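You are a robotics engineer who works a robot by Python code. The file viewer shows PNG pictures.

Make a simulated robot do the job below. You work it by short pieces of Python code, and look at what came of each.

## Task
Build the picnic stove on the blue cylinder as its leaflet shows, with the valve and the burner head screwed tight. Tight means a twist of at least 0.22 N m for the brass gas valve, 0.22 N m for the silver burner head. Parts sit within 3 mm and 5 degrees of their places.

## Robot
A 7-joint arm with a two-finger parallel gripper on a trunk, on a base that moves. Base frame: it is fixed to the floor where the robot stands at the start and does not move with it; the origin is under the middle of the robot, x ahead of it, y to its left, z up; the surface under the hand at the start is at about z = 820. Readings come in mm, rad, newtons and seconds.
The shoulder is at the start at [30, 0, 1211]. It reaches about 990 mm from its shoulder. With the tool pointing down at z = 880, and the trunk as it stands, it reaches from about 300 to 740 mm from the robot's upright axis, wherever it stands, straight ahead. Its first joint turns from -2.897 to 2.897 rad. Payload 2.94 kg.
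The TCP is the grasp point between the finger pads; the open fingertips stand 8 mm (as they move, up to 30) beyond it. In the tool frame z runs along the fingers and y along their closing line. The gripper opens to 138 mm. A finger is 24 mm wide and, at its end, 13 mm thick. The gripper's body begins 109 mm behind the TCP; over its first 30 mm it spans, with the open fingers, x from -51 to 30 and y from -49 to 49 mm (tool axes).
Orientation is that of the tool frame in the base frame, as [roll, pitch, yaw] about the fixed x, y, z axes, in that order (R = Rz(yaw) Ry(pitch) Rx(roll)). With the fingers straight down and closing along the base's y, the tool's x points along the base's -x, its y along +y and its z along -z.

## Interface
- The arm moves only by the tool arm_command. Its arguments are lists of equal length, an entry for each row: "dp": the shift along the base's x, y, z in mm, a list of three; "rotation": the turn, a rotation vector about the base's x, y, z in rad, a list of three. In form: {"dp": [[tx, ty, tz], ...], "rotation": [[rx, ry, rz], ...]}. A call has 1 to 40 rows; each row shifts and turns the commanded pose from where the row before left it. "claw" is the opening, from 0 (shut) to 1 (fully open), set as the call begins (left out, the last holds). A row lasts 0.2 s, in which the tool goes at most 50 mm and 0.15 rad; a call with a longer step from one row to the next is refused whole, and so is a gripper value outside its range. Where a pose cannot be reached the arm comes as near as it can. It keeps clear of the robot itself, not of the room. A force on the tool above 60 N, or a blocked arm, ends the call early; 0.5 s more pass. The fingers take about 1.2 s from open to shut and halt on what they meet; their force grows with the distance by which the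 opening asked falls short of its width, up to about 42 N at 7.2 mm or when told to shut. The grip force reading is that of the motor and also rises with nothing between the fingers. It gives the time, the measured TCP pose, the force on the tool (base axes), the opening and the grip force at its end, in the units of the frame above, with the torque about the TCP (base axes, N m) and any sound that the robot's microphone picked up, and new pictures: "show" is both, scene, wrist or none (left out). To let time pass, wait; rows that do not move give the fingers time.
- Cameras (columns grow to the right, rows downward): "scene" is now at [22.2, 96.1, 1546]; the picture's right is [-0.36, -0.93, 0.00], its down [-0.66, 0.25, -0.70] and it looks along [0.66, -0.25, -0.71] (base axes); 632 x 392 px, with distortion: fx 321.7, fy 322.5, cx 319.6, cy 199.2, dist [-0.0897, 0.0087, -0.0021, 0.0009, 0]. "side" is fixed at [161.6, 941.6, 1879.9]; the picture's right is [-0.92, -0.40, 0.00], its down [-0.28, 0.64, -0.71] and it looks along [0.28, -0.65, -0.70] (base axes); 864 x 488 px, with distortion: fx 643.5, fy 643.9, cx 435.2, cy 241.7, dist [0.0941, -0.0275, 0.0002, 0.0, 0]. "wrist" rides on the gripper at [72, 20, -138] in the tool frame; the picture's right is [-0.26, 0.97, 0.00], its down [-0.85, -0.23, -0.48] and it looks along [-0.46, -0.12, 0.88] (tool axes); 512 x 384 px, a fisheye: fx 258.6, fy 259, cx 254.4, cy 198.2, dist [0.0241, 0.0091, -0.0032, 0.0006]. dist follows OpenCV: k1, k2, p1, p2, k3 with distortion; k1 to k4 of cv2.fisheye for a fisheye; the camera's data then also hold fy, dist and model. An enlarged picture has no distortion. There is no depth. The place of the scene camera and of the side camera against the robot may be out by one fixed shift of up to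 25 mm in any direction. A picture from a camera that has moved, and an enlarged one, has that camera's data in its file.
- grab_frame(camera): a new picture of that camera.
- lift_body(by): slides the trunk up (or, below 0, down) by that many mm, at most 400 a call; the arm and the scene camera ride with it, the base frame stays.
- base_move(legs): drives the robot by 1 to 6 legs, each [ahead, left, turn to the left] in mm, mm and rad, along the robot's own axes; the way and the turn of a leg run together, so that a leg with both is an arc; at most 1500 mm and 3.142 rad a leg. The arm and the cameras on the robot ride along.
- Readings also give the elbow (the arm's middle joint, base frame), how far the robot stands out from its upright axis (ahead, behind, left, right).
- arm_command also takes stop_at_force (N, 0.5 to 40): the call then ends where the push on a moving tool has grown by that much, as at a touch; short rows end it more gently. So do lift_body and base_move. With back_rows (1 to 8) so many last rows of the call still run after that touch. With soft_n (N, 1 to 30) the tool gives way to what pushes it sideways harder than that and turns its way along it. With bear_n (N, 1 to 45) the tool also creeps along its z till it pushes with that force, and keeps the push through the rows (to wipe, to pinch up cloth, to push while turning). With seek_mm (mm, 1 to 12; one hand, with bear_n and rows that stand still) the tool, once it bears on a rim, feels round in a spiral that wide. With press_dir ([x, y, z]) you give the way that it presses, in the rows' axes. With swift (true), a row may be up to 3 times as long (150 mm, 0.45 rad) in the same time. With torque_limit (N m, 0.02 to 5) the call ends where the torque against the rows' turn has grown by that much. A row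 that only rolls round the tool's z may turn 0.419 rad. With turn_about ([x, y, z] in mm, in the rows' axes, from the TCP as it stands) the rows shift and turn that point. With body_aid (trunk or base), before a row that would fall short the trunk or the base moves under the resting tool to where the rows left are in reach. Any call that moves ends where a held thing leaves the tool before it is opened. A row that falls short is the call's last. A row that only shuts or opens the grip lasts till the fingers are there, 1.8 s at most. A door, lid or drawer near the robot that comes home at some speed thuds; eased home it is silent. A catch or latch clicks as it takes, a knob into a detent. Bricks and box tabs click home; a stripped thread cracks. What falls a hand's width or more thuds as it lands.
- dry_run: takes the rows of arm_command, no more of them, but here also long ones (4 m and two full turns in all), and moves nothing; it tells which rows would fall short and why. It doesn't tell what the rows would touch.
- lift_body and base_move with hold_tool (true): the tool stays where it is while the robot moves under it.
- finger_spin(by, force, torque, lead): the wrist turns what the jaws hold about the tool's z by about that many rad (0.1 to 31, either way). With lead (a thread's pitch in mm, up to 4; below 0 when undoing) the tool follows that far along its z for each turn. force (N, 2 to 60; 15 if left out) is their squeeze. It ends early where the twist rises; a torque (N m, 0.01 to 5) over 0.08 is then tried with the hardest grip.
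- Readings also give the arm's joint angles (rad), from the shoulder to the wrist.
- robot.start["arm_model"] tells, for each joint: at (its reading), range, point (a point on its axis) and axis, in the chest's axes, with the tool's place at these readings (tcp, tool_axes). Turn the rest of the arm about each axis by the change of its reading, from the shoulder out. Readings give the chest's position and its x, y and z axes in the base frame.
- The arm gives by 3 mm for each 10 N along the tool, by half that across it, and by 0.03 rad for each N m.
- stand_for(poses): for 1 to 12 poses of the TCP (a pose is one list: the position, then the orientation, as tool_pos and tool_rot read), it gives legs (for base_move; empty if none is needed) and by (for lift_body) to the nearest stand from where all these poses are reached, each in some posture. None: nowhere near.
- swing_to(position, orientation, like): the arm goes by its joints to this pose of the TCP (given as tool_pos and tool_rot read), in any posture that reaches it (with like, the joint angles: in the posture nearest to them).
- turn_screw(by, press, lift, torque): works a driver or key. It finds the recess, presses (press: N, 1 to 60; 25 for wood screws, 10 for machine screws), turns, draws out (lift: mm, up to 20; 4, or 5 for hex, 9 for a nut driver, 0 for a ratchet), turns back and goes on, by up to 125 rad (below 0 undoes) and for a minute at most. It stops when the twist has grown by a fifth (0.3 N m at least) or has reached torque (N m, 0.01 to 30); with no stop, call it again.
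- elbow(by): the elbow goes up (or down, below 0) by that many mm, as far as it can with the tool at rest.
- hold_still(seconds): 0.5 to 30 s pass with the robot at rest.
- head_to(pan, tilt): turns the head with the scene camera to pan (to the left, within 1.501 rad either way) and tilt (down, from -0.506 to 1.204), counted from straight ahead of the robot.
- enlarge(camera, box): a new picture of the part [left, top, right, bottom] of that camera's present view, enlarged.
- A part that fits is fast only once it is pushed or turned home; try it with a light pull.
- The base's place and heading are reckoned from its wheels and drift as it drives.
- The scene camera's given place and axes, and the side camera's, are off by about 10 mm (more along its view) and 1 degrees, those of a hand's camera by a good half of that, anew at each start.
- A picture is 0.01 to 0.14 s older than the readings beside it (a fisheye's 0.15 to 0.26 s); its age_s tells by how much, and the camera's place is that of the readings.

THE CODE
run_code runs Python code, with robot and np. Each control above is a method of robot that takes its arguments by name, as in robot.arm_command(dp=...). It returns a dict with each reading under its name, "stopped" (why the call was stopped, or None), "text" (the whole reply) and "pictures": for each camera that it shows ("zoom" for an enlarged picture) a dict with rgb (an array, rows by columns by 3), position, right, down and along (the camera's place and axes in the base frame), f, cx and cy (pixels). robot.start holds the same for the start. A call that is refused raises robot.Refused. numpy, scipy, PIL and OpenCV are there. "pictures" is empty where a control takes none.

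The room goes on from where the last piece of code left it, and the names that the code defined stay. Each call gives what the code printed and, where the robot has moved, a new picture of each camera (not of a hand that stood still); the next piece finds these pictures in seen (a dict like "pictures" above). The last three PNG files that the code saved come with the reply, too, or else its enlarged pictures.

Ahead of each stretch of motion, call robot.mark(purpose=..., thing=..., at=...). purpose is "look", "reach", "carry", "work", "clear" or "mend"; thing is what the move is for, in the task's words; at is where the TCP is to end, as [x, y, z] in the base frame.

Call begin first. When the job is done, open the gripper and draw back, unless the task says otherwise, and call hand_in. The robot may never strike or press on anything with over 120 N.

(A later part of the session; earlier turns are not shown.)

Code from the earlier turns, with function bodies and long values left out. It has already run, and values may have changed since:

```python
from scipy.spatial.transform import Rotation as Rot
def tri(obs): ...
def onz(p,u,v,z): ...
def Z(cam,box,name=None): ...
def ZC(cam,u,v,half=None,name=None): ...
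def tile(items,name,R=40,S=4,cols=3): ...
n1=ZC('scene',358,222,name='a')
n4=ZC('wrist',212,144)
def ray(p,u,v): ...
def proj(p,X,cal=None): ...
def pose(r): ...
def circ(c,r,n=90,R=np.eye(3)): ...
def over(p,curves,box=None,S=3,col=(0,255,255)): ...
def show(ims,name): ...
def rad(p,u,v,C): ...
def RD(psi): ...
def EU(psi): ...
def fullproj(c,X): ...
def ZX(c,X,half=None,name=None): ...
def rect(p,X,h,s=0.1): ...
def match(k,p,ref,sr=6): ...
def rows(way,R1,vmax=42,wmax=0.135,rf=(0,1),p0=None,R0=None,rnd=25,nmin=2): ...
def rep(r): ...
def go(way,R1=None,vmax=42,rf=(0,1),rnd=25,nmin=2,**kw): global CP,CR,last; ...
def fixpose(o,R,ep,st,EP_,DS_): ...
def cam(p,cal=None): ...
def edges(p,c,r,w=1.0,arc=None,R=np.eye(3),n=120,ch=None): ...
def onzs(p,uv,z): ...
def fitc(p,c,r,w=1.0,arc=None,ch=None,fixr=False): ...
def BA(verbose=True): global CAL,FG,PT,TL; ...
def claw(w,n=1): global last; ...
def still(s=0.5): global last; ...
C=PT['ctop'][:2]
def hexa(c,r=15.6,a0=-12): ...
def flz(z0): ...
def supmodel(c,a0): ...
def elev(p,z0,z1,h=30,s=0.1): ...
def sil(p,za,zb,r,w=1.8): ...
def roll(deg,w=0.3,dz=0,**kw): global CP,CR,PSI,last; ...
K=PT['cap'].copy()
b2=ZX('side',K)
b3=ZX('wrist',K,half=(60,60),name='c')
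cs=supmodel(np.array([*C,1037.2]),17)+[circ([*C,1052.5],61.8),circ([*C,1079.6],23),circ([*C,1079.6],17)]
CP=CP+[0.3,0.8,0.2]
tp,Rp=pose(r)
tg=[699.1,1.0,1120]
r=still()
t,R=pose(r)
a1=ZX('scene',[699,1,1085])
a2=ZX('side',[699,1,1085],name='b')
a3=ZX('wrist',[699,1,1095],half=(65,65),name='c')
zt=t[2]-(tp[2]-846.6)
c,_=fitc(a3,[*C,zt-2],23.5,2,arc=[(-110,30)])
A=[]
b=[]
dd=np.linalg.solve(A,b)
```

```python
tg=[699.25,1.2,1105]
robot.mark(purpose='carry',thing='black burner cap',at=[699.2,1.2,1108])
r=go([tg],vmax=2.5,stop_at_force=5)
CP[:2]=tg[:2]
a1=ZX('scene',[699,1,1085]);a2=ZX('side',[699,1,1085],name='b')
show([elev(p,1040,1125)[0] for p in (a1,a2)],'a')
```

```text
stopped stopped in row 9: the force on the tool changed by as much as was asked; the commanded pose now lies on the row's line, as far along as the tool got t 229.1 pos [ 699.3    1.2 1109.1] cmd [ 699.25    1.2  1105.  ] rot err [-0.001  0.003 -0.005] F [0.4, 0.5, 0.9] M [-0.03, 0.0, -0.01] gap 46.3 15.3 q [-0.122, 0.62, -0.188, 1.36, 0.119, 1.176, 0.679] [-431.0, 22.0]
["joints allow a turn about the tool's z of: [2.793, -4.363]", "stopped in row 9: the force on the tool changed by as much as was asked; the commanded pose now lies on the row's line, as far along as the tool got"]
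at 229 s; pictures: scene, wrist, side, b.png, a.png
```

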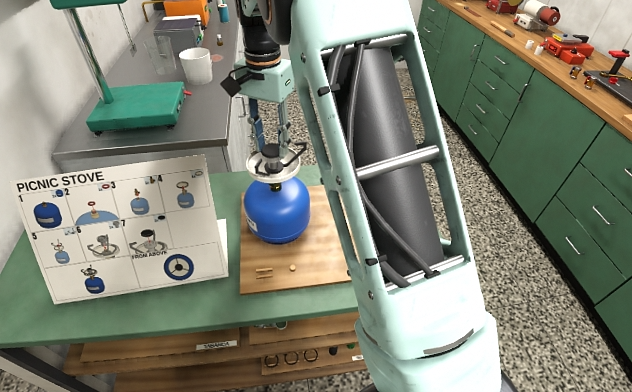

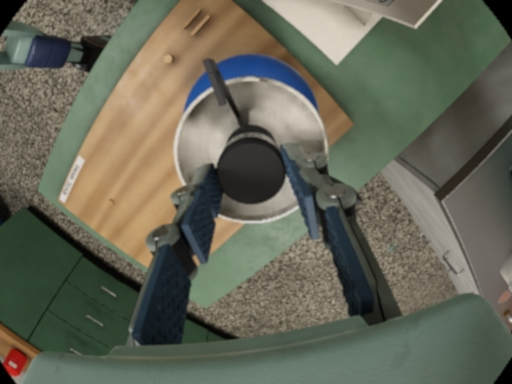

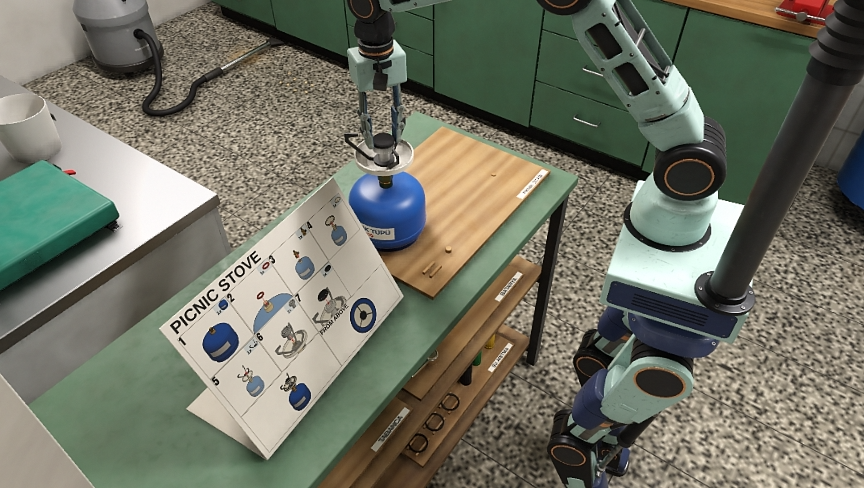

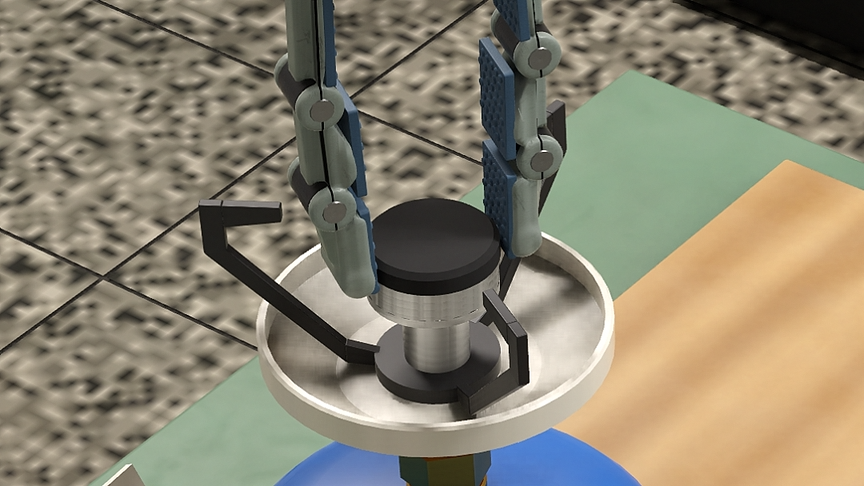

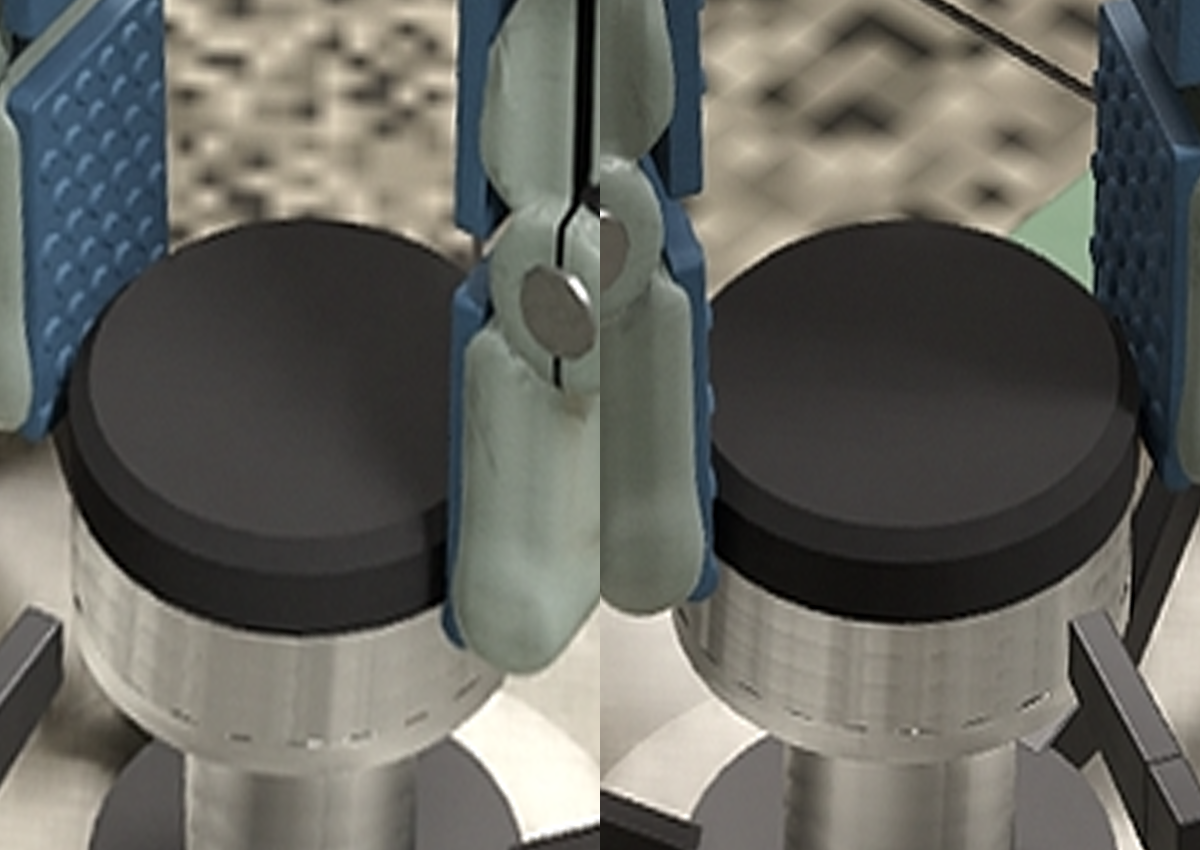

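```python
robot.mark(purpose='clear',thing='black burner cap',at=[570,-110,1220])
r=claw(62)
r=go([[CP[0],CP[1],1175],[570,-110,1220]],rnd=30)
a1=ZX('scene',[699,1,1060]);a2=ZX('side',[699,1,1060])
cs=supmodel(np.array([*C,1037.2]),19)+[circ([*C,1052.5],61.8),circ([*C,1087.5],21.5),circ([*C,1079.6],23.5)]
show([over(p,cs) for p in (a1,a2)],'a')
ZX('side',[699,1,970],half=(140,80),name='b');ZX('scene',[699,1,1020],name='c');
```

```text
stopped None t 229.9 pos [ 699.3    1.2 1109.1] cmd [ 699.25    1.2  1109.1 ] rot err [-0.001  0.003 -0.005] F [-0.2, 0.1, -1.1] M [0.0, 0.04, -0.01] gap 61.4 0.0 q [-0.122, 0.62, -0.188, 1.36, 0.119, 1.176, 0.679] [-431.0, 22.0]
['mean force: [0.05, -0.03, 0.32]', "joints allow a turn about the tool's z of: [2.793, -4.363]"]
stopped None t 231.9 pos [ 568.  -109.3 1217.9] cmd [ 570. -110. 1220.] rot err [ 0.     0.003 -0.006] F [-0.2, 0.6, 0.2] M [0.01, -0.04, 0.01] gap 61.4 0.0 q [0.021, 0.216, -0.267, 1.646, 0.059, 1.288, 0.457] [-431.0, 22.0]
["joints allow a turn about the tool's z of: [2.618, -3.491]"]
at 232 s; pictures: scene, wrist, side, a.png, b.png, c.png
```

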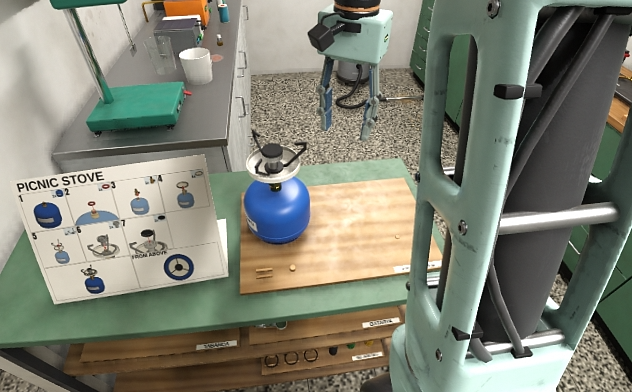

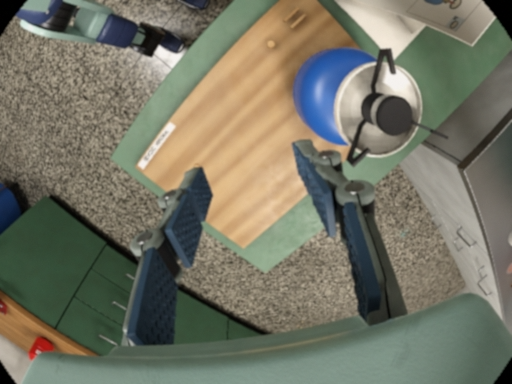

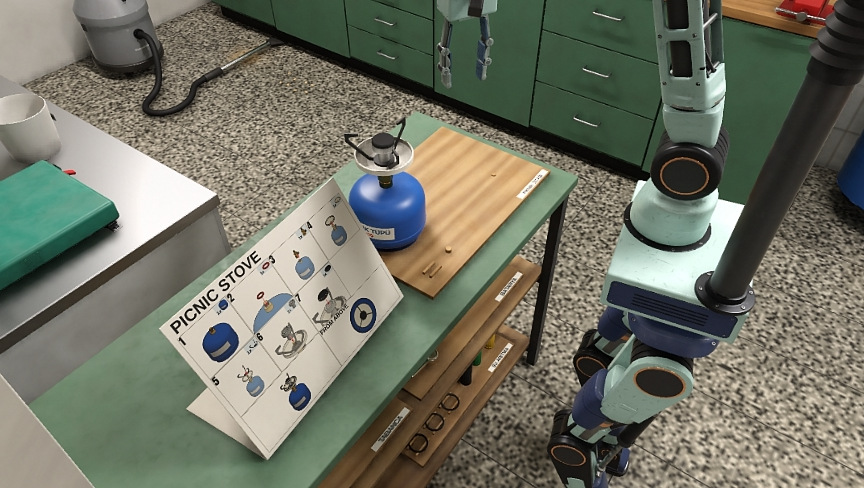

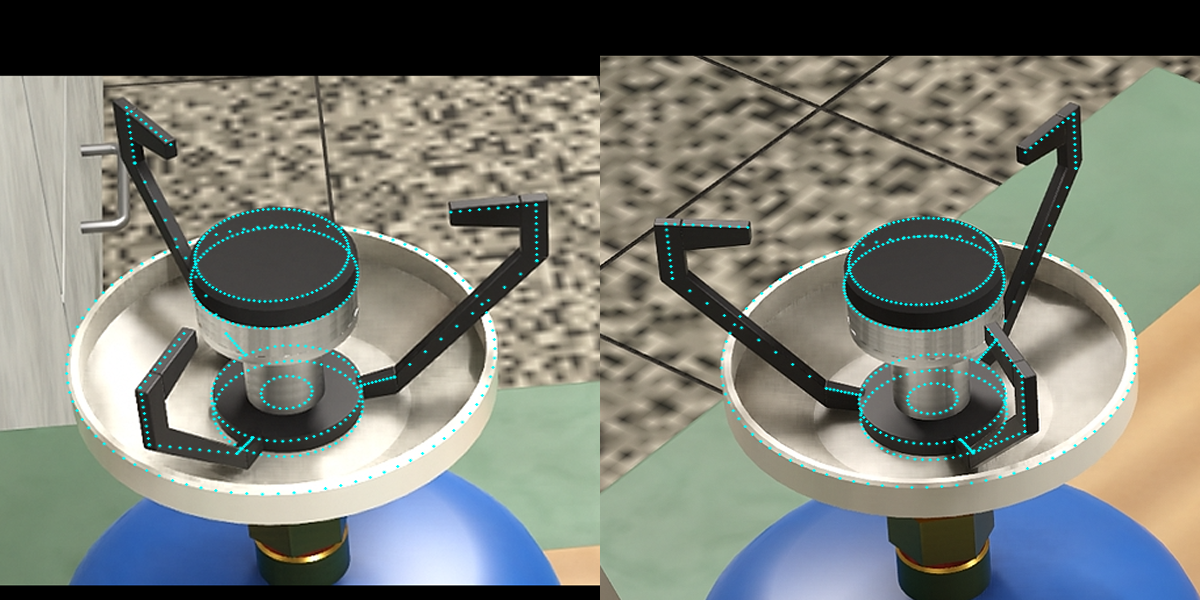

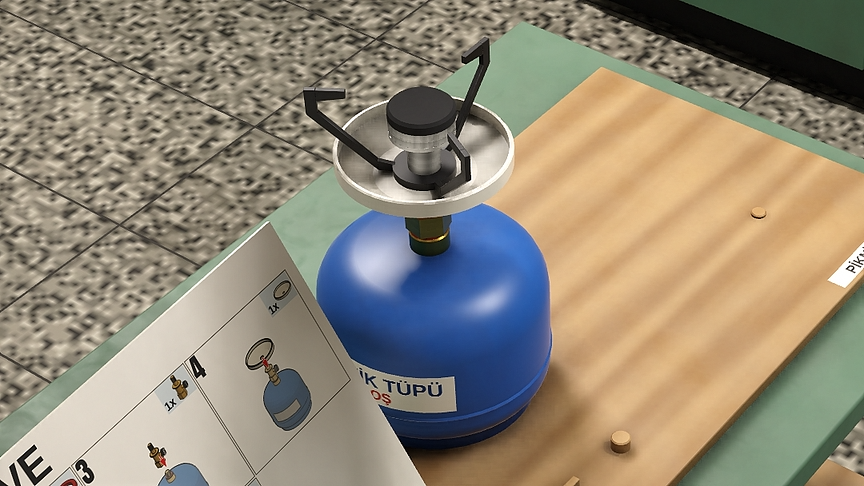

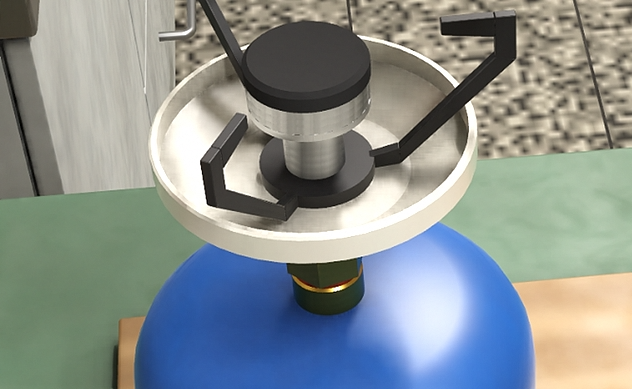

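Request:
hand_in()

```text
Handed in.
```

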